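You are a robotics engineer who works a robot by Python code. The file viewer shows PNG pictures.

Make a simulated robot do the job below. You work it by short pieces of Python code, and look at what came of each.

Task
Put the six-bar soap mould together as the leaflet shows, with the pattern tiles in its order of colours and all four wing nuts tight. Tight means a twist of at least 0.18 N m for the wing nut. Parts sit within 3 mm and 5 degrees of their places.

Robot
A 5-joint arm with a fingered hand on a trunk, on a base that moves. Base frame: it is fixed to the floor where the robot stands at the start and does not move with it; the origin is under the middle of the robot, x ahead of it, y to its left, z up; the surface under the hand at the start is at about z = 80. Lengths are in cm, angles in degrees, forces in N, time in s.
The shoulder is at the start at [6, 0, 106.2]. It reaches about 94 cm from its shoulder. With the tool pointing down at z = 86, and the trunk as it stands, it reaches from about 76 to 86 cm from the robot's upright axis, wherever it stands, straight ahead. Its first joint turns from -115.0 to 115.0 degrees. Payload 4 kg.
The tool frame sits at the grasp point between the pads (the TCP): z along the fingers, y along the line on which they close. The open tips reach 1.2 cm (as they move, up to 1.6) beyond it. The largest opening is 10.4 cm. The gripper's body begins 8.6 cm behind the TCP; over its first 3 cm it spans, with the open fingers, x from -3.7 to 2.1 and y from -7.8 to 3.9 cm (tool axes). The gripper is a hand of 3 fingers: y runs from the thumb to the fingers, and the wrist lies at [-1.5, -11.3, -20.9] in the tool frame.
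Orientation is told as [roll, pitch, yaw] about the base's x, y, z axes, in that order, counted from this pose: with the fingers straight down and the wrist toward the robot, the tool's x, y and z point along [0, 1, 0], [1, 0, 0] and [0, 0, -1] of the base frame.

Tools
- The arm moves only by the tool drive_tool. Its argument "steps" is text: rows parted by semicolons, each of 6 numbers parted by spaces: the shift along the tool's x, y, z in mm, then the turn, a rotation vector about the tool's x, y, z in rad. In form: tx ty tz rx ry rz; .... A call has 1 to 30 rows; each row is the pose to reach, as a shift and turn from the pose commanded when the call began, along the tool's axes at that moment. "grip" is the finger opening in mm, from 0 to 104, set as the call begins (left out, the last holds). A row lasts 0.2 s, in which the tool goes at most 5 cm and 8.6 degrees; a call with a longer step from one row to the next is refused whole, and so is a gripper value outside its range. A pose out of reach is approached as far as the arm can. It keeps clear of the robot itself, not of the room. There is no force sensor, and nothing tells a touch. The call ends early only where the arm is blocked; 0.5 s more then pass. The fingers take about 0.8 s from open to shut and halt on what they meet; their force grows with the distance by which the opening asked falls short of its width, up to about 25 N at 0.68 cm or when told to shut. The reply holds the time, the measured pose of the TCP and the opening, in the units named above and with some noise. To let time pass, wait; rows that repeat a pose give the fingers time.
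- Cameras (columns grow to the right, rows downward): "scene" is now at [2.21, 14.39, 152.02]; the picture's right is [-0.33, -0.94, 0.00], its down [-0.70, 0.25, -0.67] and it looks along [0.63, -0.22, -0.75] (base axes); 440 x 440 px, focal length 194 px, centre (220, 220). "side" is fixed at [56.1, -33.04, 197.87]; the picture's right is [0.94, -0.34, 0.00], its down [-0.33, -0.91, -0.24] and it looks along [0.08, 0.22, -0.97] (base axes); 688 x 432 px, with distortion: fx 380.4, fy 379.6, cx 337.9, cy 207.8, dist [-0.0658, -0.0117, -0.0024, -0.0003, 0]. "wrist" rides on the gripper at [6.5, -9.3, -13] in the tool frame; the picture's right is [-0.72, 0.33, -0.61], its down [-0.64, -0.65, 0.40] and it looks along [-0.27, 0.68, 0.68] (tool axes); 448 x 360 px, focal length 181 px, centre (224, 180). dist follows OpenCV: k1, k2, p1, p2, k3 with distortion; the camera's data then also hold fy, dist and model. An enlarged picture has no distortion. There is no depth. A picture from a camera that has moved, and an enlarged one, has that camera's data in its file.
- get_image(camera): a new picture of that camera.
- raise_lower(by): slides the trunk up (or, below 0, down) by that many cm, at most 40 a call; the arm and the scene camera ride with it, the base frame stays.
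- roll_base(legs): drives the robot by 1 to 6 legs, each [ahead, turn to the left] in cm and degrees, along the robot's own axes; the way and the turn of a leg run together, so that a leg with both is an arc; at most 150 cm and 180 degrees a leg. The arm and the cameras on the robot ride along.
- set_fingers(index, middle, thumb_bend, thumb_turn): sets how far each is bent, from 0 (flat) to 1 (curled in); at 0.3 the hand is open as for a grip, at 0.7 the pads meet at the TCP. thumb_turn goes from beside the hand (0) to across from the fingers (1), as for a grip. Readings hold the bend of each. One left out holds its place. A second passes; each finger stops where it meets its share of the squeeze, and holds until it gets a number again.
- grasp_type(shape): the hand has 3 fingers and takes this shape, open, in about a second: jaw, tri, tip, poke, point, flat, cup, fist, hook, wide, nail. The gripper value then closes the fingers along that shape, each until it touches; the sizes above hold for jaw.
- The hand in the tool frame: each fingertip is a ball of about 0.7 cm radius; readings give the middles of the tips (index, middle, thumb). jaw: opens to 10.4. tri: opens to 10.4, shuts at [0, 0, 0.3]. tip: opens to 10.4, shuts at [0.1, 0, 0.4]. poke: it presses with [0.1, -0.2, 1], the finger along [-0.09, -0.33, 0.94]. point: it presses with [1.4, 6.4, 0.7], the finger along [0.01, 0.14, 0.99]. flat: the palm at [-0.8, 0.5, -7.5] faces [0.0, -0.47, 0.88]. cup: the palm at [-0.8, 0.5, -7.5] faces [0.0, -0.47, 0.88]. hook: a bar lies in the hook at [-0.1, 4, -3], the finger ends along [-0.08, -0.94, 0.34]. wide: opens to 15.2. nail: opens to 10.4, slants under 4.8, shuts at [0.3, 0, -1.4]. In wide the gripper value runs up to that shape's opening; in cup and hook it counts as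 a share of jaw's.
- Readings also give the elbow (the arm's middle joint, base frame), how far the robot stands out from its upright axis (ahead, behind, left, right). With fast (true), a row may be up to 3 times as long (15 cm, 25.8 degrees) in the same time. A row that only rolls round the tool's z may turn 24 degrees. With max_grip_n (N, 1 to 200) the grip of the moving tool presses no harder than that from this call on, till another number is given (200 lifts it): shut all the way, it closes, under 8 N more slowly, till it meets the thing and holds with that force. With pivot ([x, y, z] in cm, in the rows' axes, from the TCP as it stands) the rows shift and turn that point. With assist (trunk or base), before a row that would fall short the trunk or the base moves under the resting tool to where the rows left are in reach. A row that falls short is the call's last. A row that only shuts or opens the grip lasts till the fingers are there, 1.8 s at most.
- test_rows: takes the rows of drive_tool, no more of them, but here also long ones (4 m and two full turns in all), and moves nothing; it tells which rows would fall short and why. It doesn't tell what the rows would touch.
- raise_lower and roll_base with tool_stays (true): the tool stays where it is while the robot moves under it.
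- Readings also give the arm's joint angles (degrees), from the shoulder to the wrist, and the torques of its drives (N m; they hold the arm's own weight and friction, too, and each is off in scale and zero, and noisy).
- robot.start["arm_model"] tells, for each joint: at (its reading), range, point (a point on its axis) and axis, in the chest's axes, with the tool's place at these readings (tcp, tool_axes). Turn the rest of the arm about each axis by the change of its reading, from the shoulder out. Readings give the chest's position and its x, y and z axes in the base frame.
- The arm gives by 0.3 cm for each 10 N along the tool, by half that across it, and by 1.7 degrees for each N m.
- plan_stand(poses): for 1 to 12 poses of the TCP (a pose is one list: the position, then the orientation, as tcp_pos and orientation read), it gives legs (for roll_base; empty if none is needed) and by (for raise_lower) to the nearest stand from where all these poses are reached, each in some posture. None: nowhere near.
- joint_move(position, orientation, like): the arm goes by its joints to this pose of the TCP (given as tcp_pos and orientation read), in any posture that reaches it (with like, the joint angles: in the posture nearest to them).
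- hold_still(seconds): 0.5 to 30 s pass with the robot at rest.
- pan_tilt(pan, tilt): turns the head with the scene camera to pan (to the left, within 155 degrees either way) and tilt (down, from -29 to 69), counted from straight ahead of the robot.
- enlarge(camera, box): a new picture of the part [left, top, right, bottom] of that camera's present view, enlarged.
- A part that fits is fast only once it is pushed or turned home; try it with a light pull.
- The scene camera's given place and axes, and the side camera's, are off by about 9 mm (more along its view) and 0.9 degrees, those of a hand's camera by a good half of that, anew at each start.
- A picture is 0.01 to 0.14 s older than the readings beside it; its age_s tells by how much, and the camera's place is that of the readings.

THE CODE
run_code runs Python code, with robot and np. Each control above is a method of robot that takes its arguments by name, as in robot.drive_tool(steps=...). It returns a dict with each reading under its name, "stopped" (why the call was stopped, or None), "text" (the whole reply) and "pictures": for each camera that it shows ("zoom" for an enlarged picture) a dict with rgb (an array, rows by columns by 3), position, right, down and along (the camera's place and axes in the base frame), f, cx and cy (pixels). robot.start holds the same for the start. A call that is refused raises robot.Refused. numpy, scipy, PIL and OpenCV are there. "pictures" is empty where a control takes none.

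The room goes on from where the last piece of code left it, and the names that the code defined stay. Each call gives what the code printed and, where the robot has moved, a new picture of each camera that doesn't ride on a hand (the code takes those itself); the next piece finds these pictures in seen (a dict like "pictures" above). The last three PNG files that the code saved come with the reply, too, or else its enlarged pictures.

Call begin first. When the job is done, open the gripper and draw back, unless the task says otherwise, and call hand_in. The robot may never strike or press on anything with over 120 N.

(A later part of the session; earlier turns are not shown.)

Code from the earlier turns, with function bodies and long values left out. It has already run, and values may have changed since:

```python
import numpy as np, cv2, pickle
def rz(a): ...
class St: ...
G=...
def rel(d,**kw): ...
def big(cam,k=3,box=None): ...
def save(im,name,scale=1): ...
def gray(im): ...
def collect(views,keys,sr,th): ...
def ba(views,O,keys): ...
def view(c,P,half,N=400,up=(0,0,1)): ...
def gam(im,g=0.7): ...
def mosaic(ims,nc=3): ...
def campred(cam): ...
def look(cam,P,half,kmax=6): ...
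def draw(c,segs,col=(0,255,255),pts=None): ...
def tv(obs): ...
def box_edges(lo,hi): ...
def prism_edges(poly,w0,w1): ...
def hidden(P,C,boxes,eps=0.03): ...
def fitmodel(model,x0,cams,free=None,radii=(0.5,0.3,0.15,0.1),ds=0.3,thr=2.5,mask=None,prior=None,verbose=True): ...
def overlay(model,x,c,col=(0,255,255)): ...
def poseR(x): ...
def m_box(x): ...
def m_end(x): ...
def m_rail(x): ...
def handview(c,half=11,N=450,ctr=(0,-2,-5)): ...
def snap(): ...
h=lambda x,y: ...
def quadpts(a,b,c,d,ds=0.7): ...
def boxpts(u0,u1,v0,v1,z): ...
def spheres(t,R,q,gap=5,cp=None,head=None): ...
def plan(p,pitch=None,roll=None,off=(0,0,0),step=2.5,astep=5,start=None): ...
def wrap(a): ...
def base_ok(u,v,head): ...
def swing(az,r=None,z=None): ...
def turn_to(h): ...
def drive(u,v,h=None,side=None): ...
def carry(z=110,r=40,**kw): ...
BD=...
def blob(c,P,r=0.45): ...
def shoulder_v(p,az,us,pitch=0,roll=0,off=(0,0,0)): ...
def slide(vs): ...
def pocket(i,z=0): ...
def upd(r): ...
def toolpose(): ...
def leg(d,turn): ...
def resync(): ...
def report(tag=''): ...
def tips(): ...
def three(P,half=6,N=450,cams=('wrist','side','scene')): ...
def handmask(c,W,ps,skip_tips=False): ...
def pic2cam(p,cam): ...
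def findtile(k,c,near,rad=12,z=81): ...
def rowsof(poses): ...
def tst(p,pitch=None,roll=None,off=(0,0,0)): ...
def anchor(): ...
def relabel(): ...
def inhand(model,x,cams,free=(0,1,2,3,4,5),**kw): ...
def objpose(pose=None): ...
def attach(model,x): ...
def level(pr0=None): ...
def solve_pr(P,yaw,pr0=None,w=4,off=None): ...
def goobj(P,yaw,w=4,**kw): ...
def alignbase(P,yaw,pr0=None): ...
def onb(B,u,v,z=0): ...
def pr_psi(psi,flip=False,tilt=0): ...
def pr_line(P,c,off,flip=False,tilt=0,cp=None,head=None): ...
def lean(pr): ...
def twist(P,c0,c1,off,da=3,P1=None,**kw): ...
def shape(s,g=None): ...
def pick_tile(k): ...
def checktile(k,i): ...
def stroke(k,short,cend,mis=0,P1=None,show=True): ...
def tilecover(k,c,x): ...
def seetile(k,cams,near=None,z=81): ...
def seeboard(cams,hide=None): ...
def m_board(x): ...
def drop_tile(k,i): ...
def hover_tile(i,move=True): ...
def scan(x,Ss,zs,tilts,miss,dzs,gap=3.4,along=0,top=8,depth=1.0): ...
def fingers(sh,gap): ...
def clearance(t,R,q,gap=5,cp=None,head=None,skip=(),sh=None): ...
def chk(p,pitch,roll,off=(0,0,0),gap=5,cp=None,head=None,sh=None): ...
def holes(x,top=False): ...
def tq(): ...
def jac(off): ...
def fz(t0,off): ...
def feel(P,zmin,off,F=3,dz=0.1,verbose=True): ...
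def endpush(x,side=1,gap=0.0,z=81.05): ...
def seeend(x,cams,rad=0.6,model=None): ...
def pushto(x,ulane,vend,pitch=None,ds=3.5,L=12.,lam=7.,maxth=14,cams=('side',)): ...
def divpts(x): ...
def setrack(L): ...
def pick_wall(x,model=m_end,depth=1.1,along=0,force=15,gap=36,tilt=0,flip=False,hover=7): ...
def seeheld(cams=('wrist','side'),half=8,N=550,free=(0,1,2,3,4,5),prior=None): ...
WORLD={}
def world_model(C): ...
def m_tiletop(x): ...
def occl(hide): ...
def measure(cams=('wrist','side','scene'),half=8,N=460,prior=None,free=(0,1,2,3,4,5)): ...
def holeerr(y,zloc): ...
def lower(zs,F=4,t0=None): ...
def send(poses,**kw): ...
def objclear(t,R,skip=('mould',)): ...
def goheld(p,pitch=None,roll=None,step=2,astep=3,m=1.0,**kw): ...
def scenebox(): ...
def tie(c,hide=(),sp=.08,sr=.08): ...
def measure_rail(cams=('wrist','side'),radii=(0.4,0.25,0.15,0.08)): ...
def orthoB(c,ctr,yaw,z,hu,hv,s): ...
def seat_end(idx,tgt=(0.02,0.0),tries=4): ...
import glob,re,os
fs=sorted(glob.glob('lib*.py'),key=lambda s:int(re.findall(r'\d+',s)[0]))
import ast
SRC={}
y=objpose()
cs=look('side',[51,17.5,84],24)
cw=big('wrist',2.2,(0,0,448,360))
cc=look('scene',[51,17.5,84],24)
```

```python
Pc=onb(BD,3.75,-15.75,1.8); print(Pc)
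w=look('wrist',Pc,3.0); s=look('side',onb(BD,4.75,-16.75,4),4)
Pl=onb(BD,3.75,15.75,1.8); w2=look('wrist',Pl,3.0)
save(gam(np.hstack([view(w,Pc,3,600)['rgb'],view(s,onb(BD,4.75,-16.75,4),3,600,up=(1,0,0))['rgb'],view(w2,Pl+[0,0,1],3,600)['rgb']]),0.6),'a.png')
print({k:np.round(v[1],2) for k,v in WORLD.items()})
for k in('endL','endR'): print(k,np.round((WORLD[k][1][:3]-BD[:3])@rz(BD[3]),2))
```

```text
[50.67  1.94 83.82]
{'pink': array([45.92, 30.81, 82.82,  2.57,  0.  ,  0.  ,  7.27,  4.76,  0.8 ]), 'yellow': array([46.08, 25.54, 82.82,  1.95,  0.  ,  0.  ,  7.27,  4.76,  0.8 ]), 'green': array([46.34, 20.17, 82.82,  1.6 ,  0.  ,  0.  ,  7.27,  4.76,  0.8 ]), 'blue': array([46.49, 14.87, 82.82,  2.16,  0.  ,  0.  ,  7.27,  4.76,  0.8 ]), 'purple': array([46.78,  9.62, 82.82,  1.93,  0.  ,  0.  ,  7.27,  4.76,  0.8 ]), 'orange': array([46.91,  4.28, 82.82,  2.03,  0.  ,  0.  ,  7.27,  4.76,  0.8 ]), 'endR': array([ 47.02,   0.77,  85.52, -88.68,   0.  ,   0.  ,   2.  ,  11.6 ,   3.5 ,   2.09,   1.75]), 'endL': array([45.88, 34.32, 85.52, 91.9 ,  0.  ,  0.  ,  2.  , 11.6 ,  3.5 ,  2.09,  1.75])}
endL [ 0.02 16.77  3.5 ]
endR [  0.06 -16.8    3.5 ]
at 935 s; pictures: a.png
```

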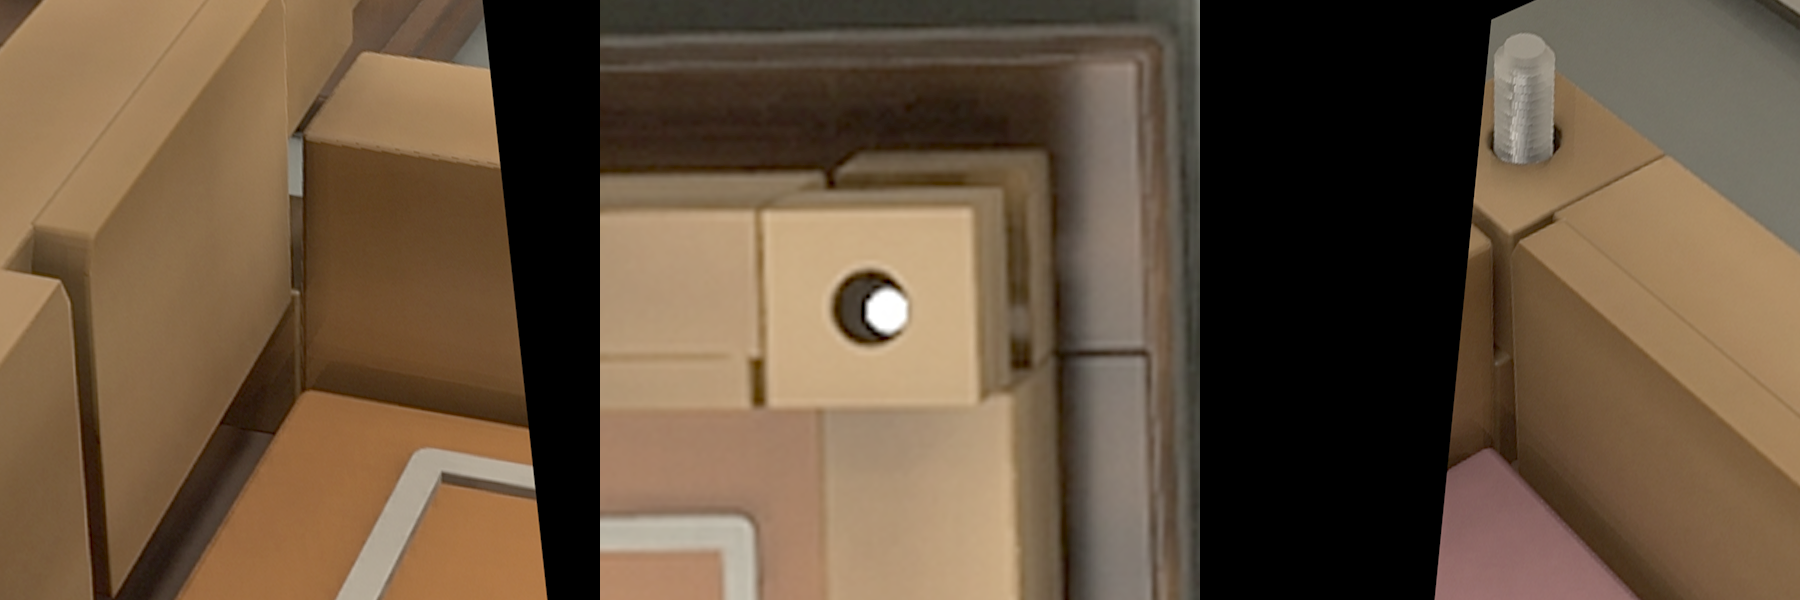

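```python
t0=tq()
rel([-0.12,0,0.0],quiet=True); report('a')
for i in range(3):
    rel([0,0.06,0],quiet=True); report('b')
cm=G.cmd; im=measure_rail(radii=(.4,.2,.12,.08)); G.cmd=cm
save(im,'a.png')
w=look('wrist',Pc,3.0); save(gam(view(w,Pc,3,600)['rgb'],.6),'b.png')
```

```text
a tcp [52.42 17.93 86.03] q [-92.8  60.7 133.7 -54.8  -1.5] az 2.6 gap 0.6 err [-0.07 -0.02  0.01] rot [ 0.1 -0.   0.1] tq [ -0.4 -11.4   0.5  -0.3   0.1]
b tcp [52.46 18.   86.07] q [-92.9  60.7 133.7 -54.9  -1.4] az 2.7 gap 0.6 err [-0.02 -0.01  0.05] rot [ 0.1 -0.1 -0. ] tq [ -1.1 -11.8   0.8  -0.3   0.2]
b tcp [52.46 18.06 86.08] q [-93.   60.7 133.7 -54.9  -1.5] az 2.8 gap 0.6 err [-0.02 -0.01  0.06] rot [ 0.1 -0.1  0.1] tq [ -1.3 -12.1   0.4  -0.2   0.2]
b tcp [52.43 18.12 86.06] q [-93.1  60.7 133.7 -54.8  -1.6] az 2.9 gap 0.55 err [-0.05 -0.01  0.04] rot [ 0.  -0.   0.2] tq [ -1.9 -11.3   0.4   0.1   0.2]
 tie wrist [ 0.03  0.02 -0.01 -0.12]
fit [51.22 17.8  86.59  1.94 -0.17 -2.92  2.   35.6   3.6   2.1   1.8 ] n 778 med 0.012
[[ 0.06 -0.03 -2.95]
 [ 0.09  0.01 -1.24]]
at 936 s; pictures: scene, side, a.png, b.png
```

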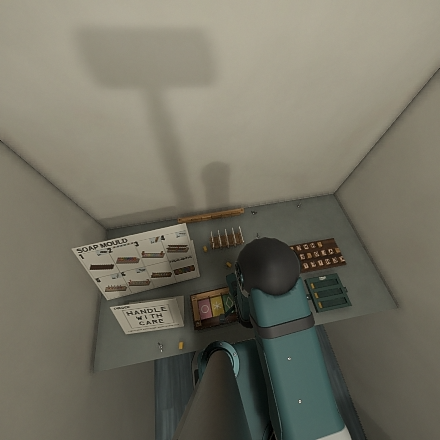

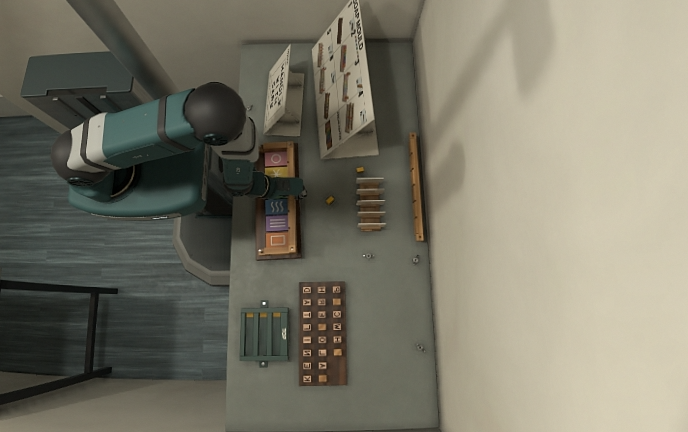

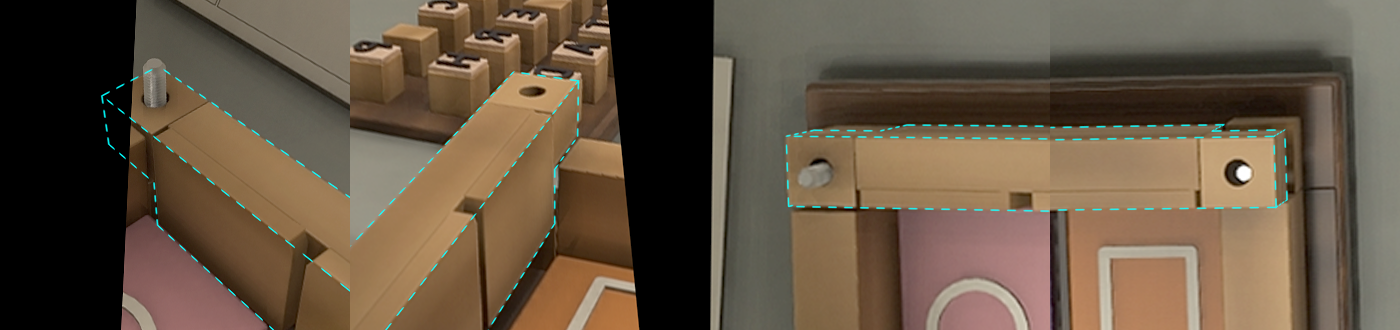

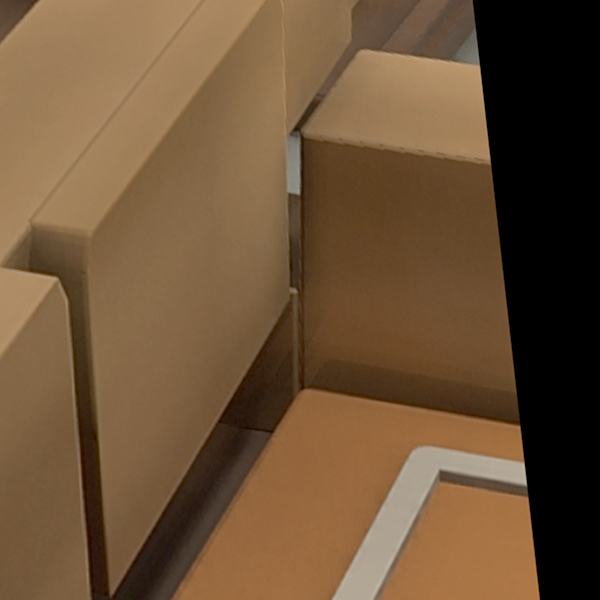

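```python
for i in range(3):
    rel([0,0,0.1],quiet=True); report('u')
cm=G.cmd; im=measure_rail(radii=(.4,.2,.12,.08)); G.cmd=cm
save(im,'a.png')
w=look('wrist',Pc,3.0); save(gam(view(w,Pc,3,600)['rgb'],.6),'b.png')
```

```text
u tcp [52.48 18.13 86.11] q [-93.1  60.6 133.7 -54.7  -1.6] az 2.9 gap 0.55 err [-0.01 -0.   -0.01] rot [ 0.  -0.   0.2] tq [ -2.  -12.1   0.7  -0.3   0.3]
u tcp [52.41 18.19 86.12] q [-93.2  60.6 133.8 -54.8  -1.6] az 3.0 gap 0.52 err [-0.07  0.06 -0.1 ] rot [ 0.  -0.   0.3] tq [ -1.2 -12.4   0.4  -0.7   0.2]
u tcp [52.41 18.14 86.12] q [-93.1  60.6 133.8 -54.8  -1.6] az 2.9 gap 0.53 err [-0.07  0.01 -0.2 ] rot [ 0.  -0.   0.2] tq [ -1.1 -13.6  -0.8  -1.    0.2]
 tie wrist [ 0.03  0.04 -0.03 -0.07]
fit [51.2  17.8  86.57  1.86 -0.01 -2.8   2.   35.6   3.6   2.1   1.8 ] n 777 med 0.011
[[ 0.06 -0.02 -2.94]
 [ 0.04  0.02 -1.3 ]]
at 937 s; pictures: scene, side, a.png, b.png
```

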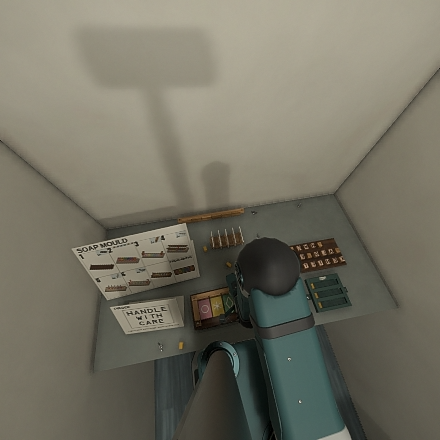

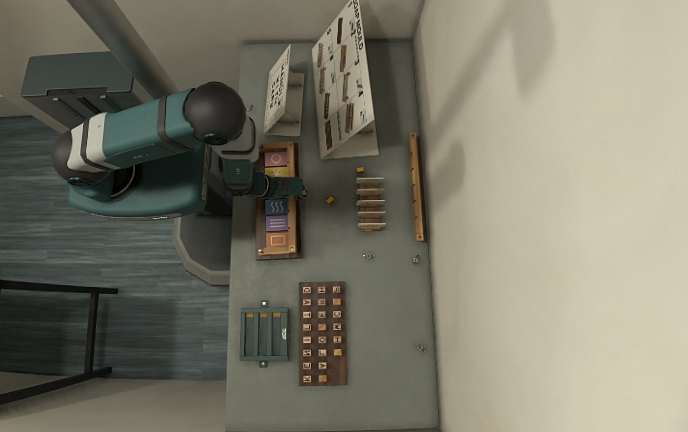

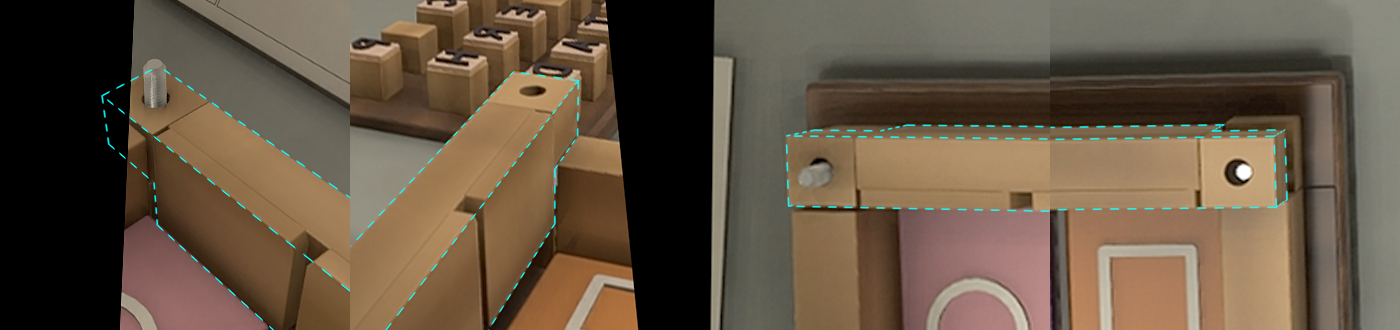

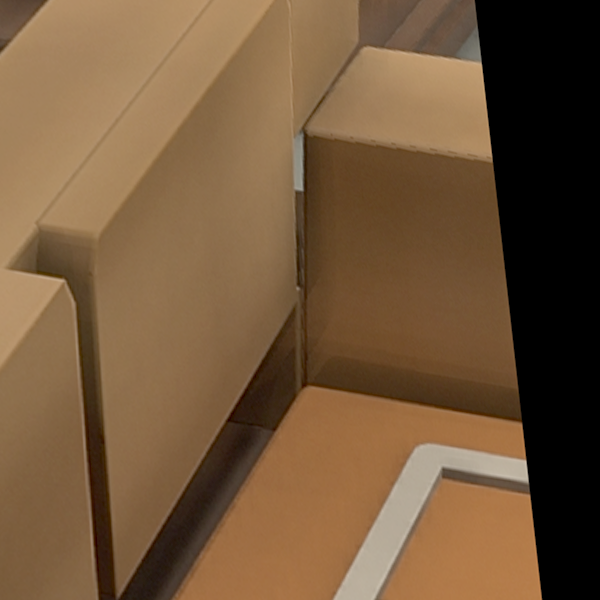

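```python
P=G.cmd[0]+G.cmd[1]@G.obj[0]; print(P)
t0=tq()
for i in range(6):
    rel([0,0,-0.12],quiet=True); report('d'); f=fz(t0,G.obj[0]); print(round(f,1))
    if f>8: break
cm=G.cmd; im=measure_rail(radii=(.5,.3,.15,.08)); G.cmd=cm
save(im,'a.png')
```

```text
[51.27 17.79 86.77]
d tcp [52.41 18.15 86.1 ] q [-93.1  60.7 133.8 -55.   -1.5] az 2.9 gap 0.52 err [-0.07  0.02 -0.1 ] rot [ 0.1 -0.1  0.1] tq [ -1.6 -12.9   0.9  -0.5   0.3]
3.6
d tcp [52.43 18.16 85.98] q [-93.1  60.9 133.6 -54.9  -1.6] az 2.9 gap 0.52 err [-0.06  0.03 -0.1 ] rot [ 0.  -0.   0.2] tq [ -1.2 -13.2  -0.3  -0.6   0.3]
2.4
d tcp [52.45 18.16 85.9 ] q [-93.1  61.  133.5 -54.9  -1.5] az 2.9 gap 0.52 err [-0.04  0.04 -0.06] rot [ 0.1 -0.   0.1] tq [ -1.3 -12.7  -0.7  -0.7   0.2]
2.3
d tcp [52.43 18.23 85.76] q [-93.2  61.3 133.4 -55.2  -1.5] az 3.0 gap 0.52 err [-0.05  0.1  -0.08] rot [ 0.1 -0.1  0.2] tq [ -1.7 -13.   -0.3  -0.7   0.3]
2.2
d tcp [52.35 18.24 85.53] q [-93.2  61.7 133.2 -55.3  -1.5] az 3.0 gap 0.53 err [-0.13  0.11 -0.19] rot [ 0.1 -0.   0.2] tq [ -1.9 -13.4  -0.7  -0.9   0.3]
0.5
d tcp [52.37 18.3  85.47] q [-93.3  61.8 133.1 -55.3  -1.4] az 3.1 gap 0.54 err [-0.12  0.17 -0.13] rot [ 0.1 -0.   0.2] tq [ -1.8 -13.7  -0.4  -0.8   0.3]
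0.6
 tie wrist [ 0.05 -0.1   0.01  0.09]
fit [51.15 17.82 86.02  1.76 -0.26 -1.05  2.   35.6   3.6   2.1   1.8 ] n 757 med 0.017
[[ 0.05  0.07 -2.98]
 [-0.03  0.08 -2.36]]
at 940 s; pictures: scene, side, a.png
```

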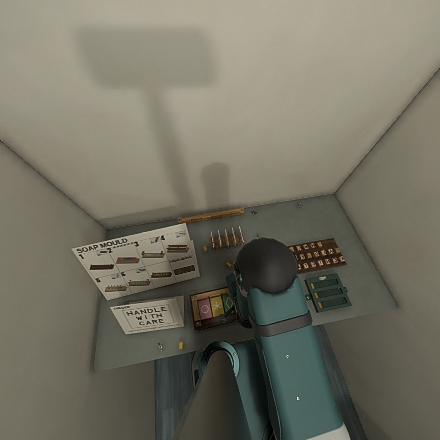

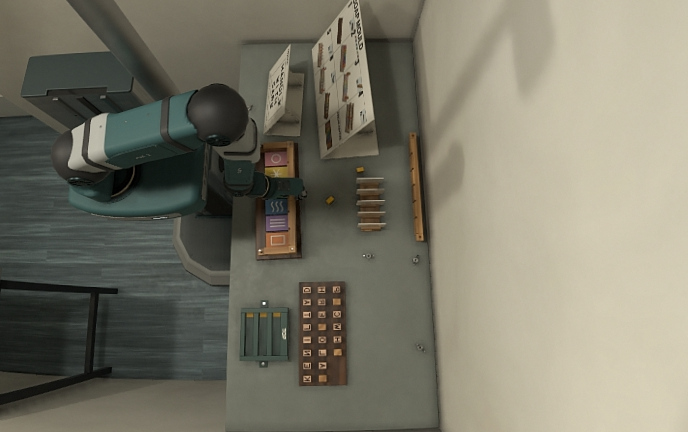

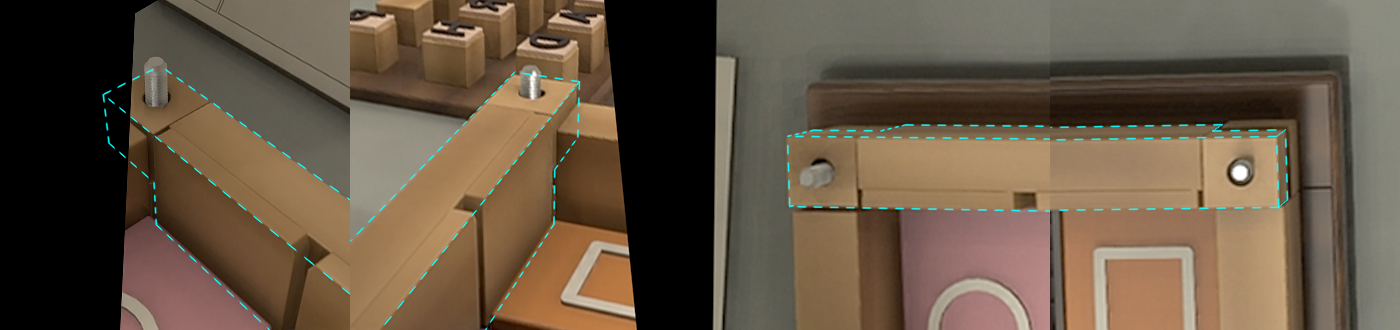

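```python
rel([0.03,-0.12,0],quiet=True)
for i in range(6):
    rel([0,0,-0.12],quiet=True); report('d'); f=fz(t0,G.obj[0]); print(round(f,1))
    if f>7: break
cm=G.cmd; im=measure_rail(radii=(.5,.3,.15,.08)); G.cmd=cm
save(im,'a.png')
```

```text
d tcp [52.34 18.16 85.35] q [-93.1  62.  133.  -55.4  -1.5] az 2.9 gap 0.54 err [-0.17  0.15 -0.13] rot [ 0.1 -0.   0.3] tq [ -0.8 -13.8  -0.3  -0.8   0.2]
0.6
d tcp [52.43 18.17 85.27] q [-93.1  62.2 132.8 -55.5  -1.5] az 2.9 gap 0.54 err [-0.09  0.16 -0.09] rot [ 0.1 -0.1  0.3] tq [ -0.7 -13.4  -0.1  -0.7   0.2]
1.7
d tcp [52.4  18.19 85.18] q [-93.1  62.4 132.7 -55.6  -1.5] az 2.9 gap 0.55 err [-0.11  0.18 -0.06] rot [ 0.1 -0.1  0.3] tq [ -0.7 -13.3   0.4  -0.5   0.1]
2.7
d tcp [52.44 18.2  85.16] q [-93.1  62.4 132.6 -55.4  -1.6] az 2.9 gap 0.58 err [-0.08  0.19  0.04] rot [ 0.  -0.   0.4] tq [ -0.3 -12.9  -0.8  -0.5   0.1]
2.8
d tcp [52.37 18.23 85.1 ] q [-93.1  62.5 132.6 -55.4  -1.5] az 2.9 gap 0.58 err [-0.15  0.22  0.1 ] rot [0.1 0.1 0.3] tq [ -1.6 -11.7   0.2  -0.    0.2]
6.9
d tcp [52.45 18.23 85.09] q [-93.1  62.5 132.5 -55.4  -1.6] az 2.9 gap 0.58 err [-0.06  0.22  0.21] rot [ 0.  -0.   0.4] tq [ -0.5 -10.7   0.4   0.3   0. ]
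9.7
 tie wrist [-0.05 -0.1   0.02  0.  ]
fit [51.16 17.84 85.69  1.75  0.08 -0.04  2.   35.6   3.6   2.1   1.8 ] n 741 med 0.014
[[ 0.04  0.13 -3.01]
 [-0.04  0.13 -2.99]]
at 943 s; pictures: scene, side, a.png
```

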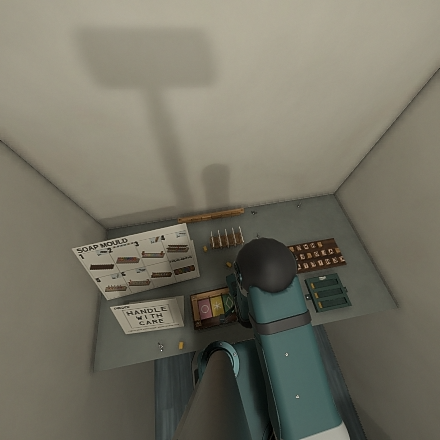

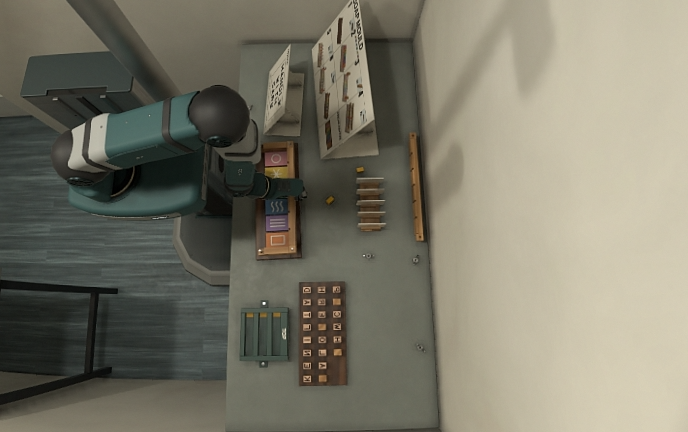

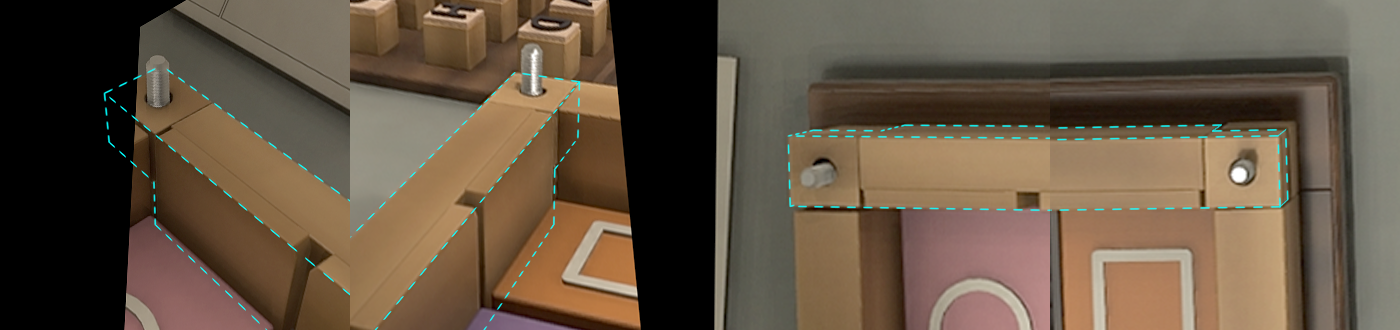

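```python
rel([0,-0.15,0.15],quiet=True); report('a'); print(tips())
cm=G.cmd
r=upd(robot.set_fingers(index=0.5,middle=0.5)); print(G.r['bend'],G.r['fingertips']); report('b'); print(tips())
RF=objpose().copy()
def seerail(x0,show=True):
    s=big('side',6,(245,135,310,265)); w=big('wrist',2.2,(0,0,448,360))
    y=fitmodel(m_rail,x0,[s],free=[0,1,3],mask=handmask,radii=(.4,.2,.1,.08),thr=1.5,ds=.25)
    return y,s,w
y,s,w=seerail(RF)
T=tips()[2]
save(gam(np.hstack([view(w,T,3.5,600)['rgb'],view(s,T,5,600,up=(1,0,0))['rgb']]),.6),'a.png')
```

```text
a tcp [52.4  18.09 85.1 ] q [-92.9  62.4 132.5 -55.   -1.5] az 2.7 gap 0.58 err [-0.12  0.23  0.07] rot [0.1 0.3 0.4] tq [  0.  -12.2   0.2  -0.3   0. ]
[[52.65 18.7  84.74]
 [52.63 16.93 84.79]
 [50.31 17.95 84.78]]
[0.69, 0.68, 0.59, 1.0] [[0.5, 1.01, 0.41], [-1.25, 0.8, 0.39], [0.11, -2.07, 0.27]]
b tcp [52.37 17.95 85.14] q [-92.7  62.4 132.6 -55.2  -1.4] az 2.5 gap 1.59 err [-0.15  0.09  0.11] rot [0.1 0.2 0.1] tq [  0.7 -12.3  -0.3  -0.5  -0.1]
[[53.37 18.5  84.78]
 [53.26 16.74 84.81]
 [50.31 17.92 84.75]]
fit [51.17 17.82 85.74  1.75  0.29  0.08  2.   35.6   3.6   2.1   1.8 ] n 393 med 0.016
at 945 s; pictures: scene, side, a.png
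```

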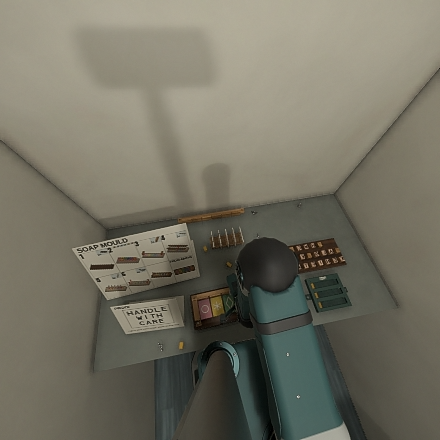

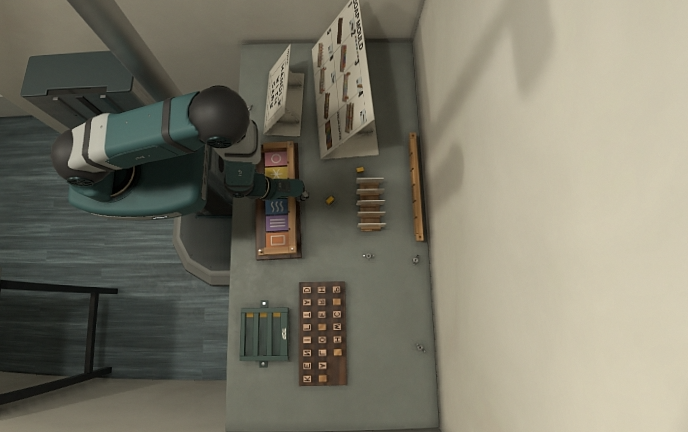

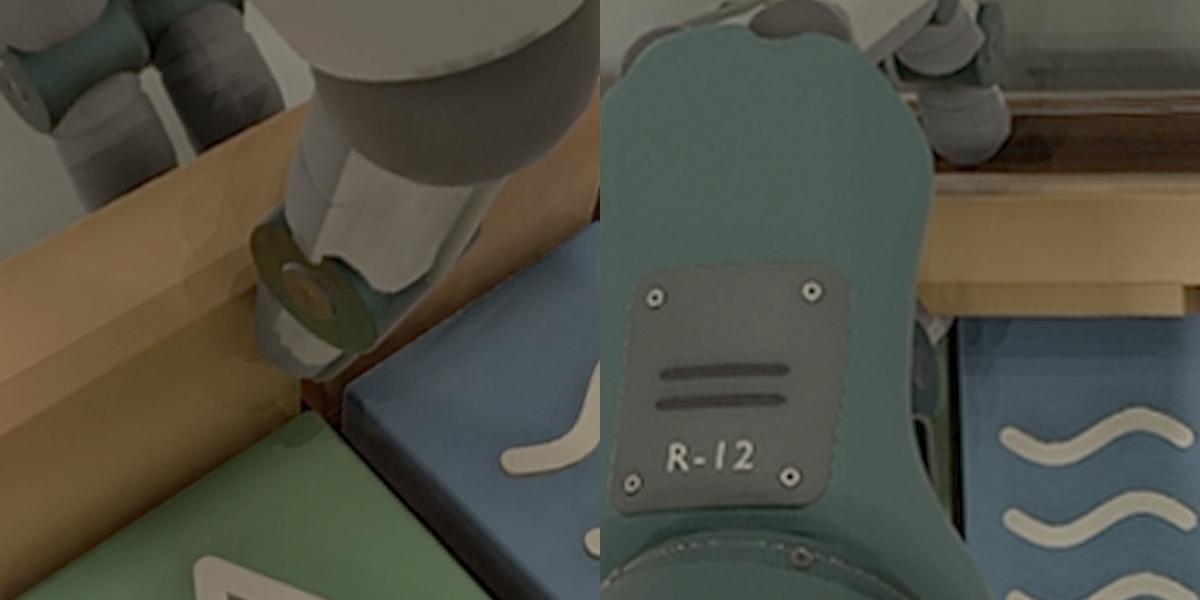

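```python
r=upd(robot.hold_still(seconds=0.5)); print(r['text'])
r=upd(robot.set_fingers(index=0.5,middle=0.5)); print(G.r['bend'],G.r['fingertips']); report('b'); print(tips())
```

```text
time_s: 945.8
tcp_pos: [55.24, -0.46, 85.09]
orientation: [-0.9, -3.2, -15.7]
finger_gap: 1.94
shape: fingers
bend: [0.66, 0.66, 0.59, 1.0]
fingertips: [[0.51, 1.33, 0.31], [-1.34, 1.25, 0.43], [0.11, -2.07, 0.27]]
joint angles: [-92.7, 62.4, 0.0, 132.6, 0.0, -55.2, -1.4]
joint torques: [0.7, -12.34, -0.27, -0.39, 0.02, -0.49, -0.13]
elbow: [48.0, 0.31, 140.67]
trunk travel left (down, up): [-79.5, 19.5]
robot x, y, heading: [19.96, 15.23, -109.5]
stands out: [28.6, 28.6, 43.7, 32.6]
chest position: [19.95, 15.19, 128.32]
chest axes: [[-0.3347, -0.9423, 0.0002], [0.9423, -0.3347, 0.0], [0.0001, 0.0002, 1.0]]
head pan, tilt: [79.9, 62.1]
[0.6, 0.6, 0.59, 1.0] [[0.57, 2.09, 0.43], [-1.14, 2.03, 0.37], [0.11, -2.07, 0.27]]
b tcp [52.31 17.9  85.11] q [-92.7  62.4 132.6 -55.1  -1.4] az 2.5 gap 2.72 err [-0.21  0.04  0.07] rot [0.1 0.3 0.1] tq [  0.6 -12.3  -0.3  -0.5  -0.1]
[[54.38 18.59 84.78]
 [54.42 16.88 84.86]
 [50.25 17.88 84.72]]
at 947 s; pictures: scene, side
```

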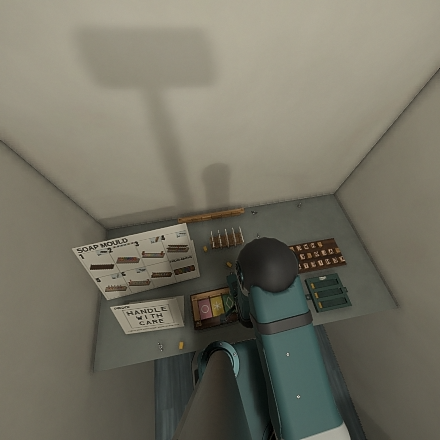

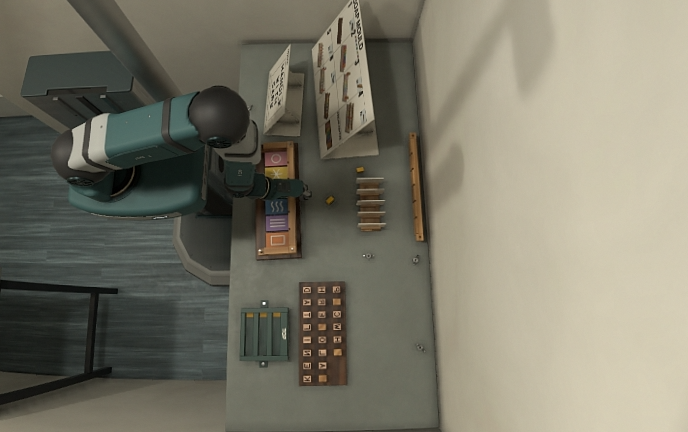

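```python
r=upd(robot.set_fingers(index=0.5,middle=0.5,thumb_bend=0.58)); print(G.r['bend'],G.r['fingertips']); report('b'); print(tips()[2])
def force(t0,off=(0,0,0)):
    J=jac(off); w=np.array([1,1,1.5,3,3.])
    return -np.linalg.lstsq((J*w).T,(tq()-t0)*w,rcond=None)[0]
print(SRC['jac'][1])
t0=tq()
for i in range(4):
    rel([-0.1,0,-0.12],quiet=True); report('d'); print(G.r['bend'][2],tips()[2],np.round(force(t0,(0,-2,.3)),1))
y,s,w=seerail(RF)
T=tips()[2]
save(gam(np.hstack([view(w,T,3.5,600)['rgb'],view(s,T,5,600,up=(1,0,0))['rgb']]),.6),'a.png')
```

```text
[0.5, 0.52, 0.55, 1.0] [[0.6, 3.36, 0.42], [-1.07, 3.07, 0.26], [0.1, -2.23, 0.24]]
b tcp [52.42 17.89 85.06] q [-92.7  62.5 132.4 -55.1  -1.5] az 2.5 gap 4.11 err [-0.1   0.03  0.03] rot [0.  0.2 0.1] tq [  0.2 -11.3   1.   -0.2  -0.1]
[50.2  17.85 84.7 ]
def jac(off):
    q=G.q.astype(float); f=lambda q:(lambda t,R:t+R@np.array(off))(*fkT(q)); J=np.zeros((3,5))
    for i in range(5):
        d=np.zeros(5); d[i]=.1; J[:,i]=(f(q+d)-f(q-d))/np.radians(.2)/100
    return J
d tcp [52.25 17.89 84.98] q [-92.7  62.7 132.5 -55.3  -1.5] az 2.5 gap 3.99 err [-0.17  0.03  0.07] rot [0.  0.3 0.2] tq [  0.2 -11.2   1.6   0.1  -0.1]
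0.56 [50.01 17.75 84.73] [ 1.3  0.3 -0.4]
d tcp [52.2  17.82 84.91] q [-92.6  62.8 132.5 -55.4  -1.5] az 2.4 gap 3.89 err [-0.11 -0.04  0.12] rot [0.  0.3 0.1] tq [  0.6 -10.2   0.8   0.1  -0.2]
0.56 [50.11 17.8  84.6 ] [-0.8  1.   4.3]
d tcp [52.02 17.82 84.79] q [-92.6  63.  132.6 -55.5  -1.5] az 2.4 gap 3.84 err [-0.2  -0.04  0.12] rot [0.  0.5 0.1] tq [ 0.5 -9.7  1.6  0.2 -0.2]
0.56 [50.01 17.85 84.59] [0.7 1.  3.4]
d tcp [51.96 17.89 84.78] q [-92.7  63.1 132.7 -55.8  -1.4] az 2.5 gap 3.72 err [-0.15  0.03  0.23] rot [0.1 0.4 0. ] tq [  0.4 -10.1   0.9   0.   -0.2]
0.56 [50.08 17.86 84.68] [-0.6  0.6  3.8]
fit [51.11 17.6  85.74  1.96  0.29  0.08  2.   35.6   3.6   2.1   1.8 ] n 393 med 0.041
at 951 s; pictures: scene, side, a.png
```

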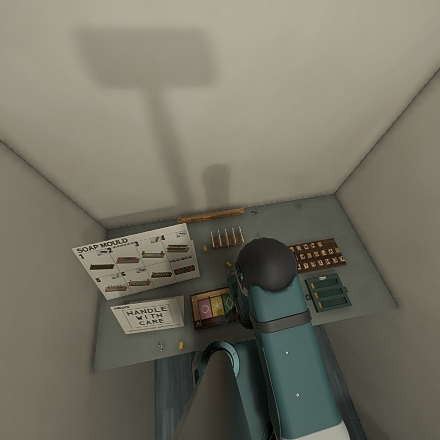

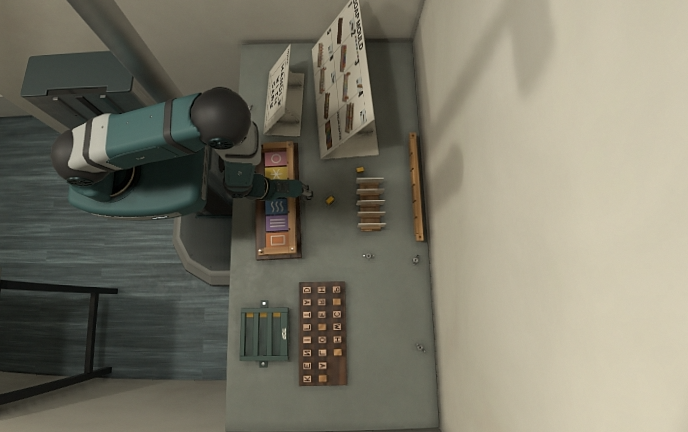

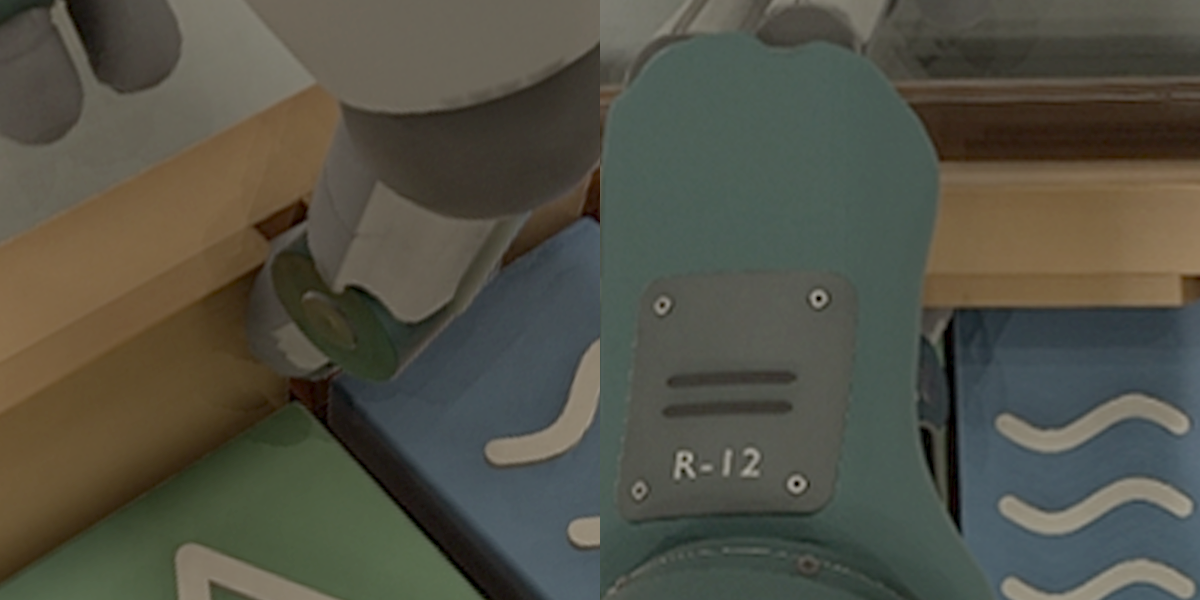

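```python
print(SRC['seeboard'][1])
for i in range(4):
    rel([-0.15,0,-0.06],quiet=True); report('d'); print(G.r['bend'][2],G.r['fingertips'][2],tips()[2],np.round(force(t0,(0,-2,.3)),1))
y,s,w=seerail(RF)
T=tips()[2]
save(gam(np.hstack([view(w,T,3.5,600)['rgb'],view(s,T,5,600,up=(1,0,0))['rgb']]),.6),'a.png')
save(gam(overlay(m_rail,y,view(s,onb(BD,0,0,3),21,(1400,600),up=(1,0,0)))['rgb']),'b.png')
```

```text
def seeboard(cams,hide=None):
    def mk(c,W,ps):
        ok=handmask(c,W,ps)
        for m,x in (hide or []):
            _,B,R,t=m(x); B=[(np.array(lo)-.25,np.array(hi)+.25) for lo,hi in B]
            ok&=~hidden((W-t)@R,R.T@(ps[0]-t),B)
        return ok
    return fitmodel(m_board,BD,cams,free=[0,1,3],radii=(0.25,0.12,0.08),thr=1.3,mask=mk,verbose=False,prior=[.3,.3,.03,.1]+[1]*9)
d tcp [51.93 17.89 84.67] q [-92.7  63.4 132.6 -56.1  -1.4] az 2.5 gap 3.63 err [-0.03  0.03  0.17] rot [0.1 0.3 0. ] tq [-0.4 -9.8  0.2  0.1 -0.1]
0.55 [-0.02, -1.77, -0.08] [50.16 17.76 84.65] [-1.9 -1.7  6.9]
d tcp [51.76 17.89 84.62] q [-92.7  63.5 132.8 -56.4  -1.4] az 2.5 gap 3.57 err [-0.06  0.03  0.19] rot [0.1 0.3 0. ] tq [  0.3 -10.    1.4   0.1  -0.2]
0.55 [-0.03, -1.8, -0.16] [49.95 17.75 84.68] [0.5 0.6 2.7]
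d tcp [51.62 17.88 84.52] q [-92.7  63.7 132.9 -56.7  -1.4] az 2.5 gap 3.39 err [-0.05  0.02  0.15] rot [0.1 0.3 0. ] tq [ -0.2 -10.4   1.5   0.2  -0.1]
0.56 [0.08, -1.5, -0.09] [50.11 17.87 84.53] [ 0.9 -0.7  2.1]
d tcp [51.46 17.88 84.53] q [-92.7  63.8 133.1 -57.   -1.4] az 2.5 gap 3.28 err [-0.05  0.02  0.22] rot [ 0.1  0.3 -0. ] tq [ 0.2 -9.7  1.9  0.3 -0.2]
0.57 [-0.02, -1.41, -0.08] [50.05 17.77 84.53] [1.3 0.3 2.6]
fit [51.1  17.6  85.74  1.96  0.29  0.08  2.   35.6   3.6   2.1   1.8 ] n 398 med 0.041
at 953 s; pictures: scene, side, a.png, b.png
```

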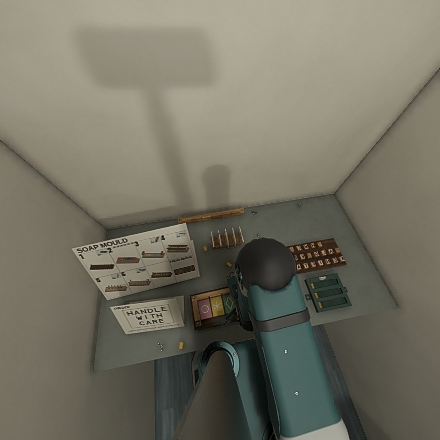

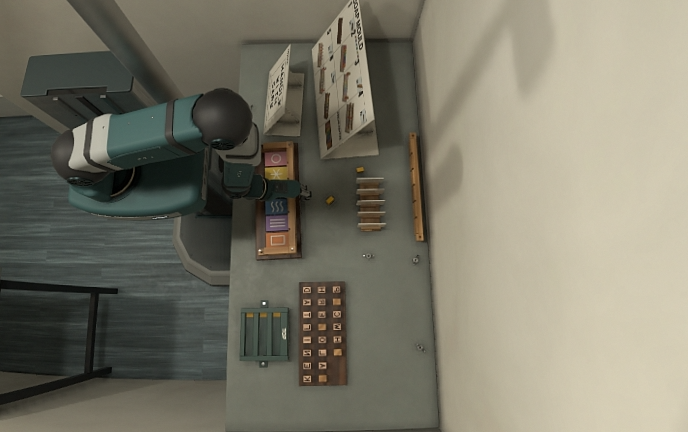

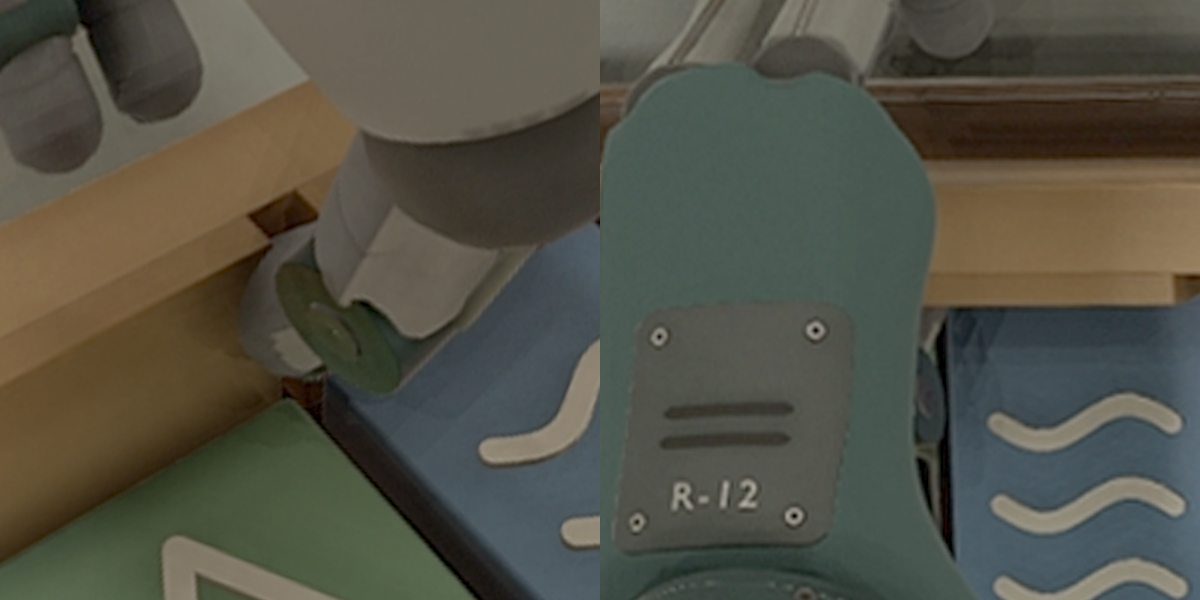

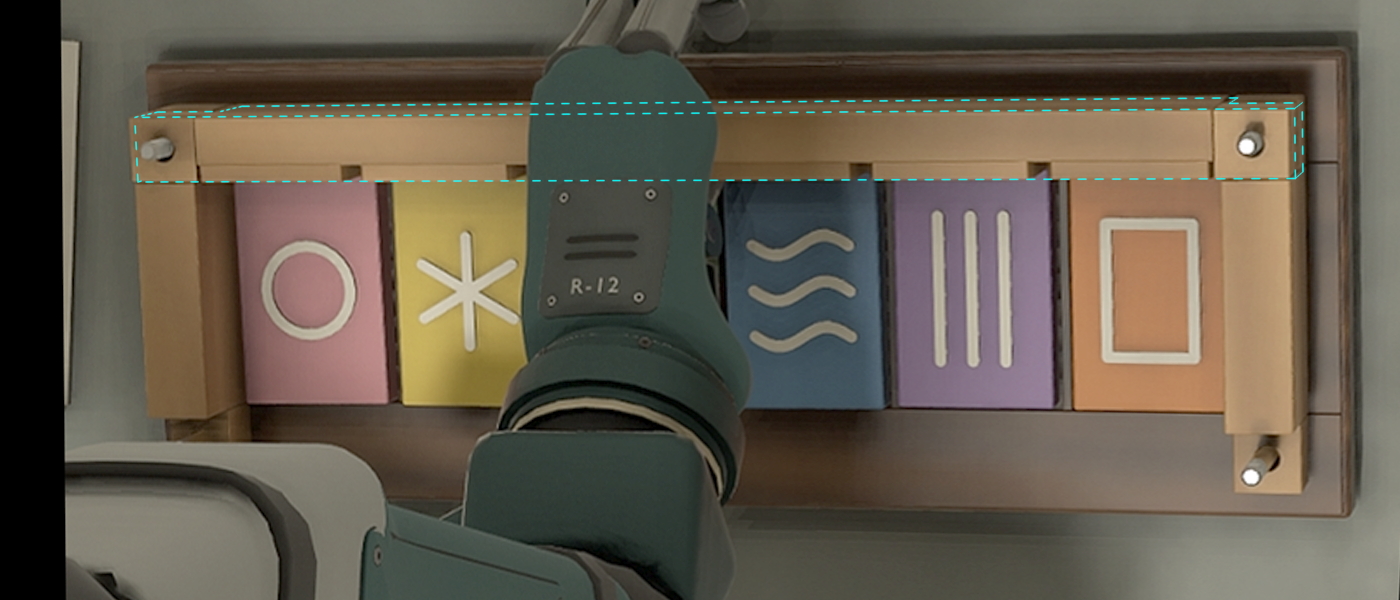

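```python
for b in (0.53,0.50):
    r=upd(robot.set_fingers(thumb_bend=b)); report('t'); print(G.r['bend'],G.r['fingertips'][2],tips()[2],np.round(force(t0,(0,-2,.3)),1))
r=upd(robot.hold_still(seconds=2)); report('t'); print(G.r['bend'],G.r['fingertips'][2],tips()[2],np.round(force(t0,(0,-2,.3)),1))
y,s,w=seerail(RF); print(np.round(seeboard([s],[(m_rail,y),WORLD['endL'],WORLD['endR']])-BD,2)[:4])
T=tips()[2]
save(gam(np.hstack([view(w,T,3.5,600)['rgb'],view(s,T,5,600,up=(1,0,0))['rgb']]),.6),'a.png')
```

```text
t tcp [51.51 17.86 84.5 ] q [-92.7  63.9 133.  -57.1  -1.4] az 2.5 gap 3.38 err [-0.    0.    0.19] rot [ 0.1  0.2 -0. ] tq [ 0.  -9.3  2.9  0.5 -0.2]
[0.5, 0.5, 0.54, 1.0] [-0.03, -1.52, -0.2] [49.99 17.74 84.62] [3.3 0.1 1.1]
t tcp [51.53 17.86 84.45] q [-92.7  64.  132.9 -57.1  -1.4] az 2.5 gap 3.42 err [ 0.02 -0.    0.14] rot [ 0.1  0.2 -0. ] tq [ 0.  -9.5  3.2  0.5 -0.1]
[0.5, 0.5, 0.53, 1.0] [0.18, -1.62, -0.3] [49.89 17.94 84.66] [ 3.8  0.  -0. ]
t tcp [51.6  17.86 84.4 ] q [-92.7  64.1 132.8 -57.2  -1.4] az 2.5 gap 3.44 err [0.08 0.   0.09] rot [ 0.1  0.1 -0. ] tq [ -0.2 -10.1   3.8   0.5  -0.1]
[0.5, 0.5, 0.51, 1.0] [0.18, -1.62, -0.3] [49.96 17.94 84.6 ] [ 5.3 -0.5 -3.3]
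fit [51.1  17.6  85.74  1.96  0.29  0.08  2.   35.6   3.6   2.1   1.8 ] n 398 med 0.043
[0.02 0.05 0.   0.39]
at 958 s; pictures: scene, side, a.png
```

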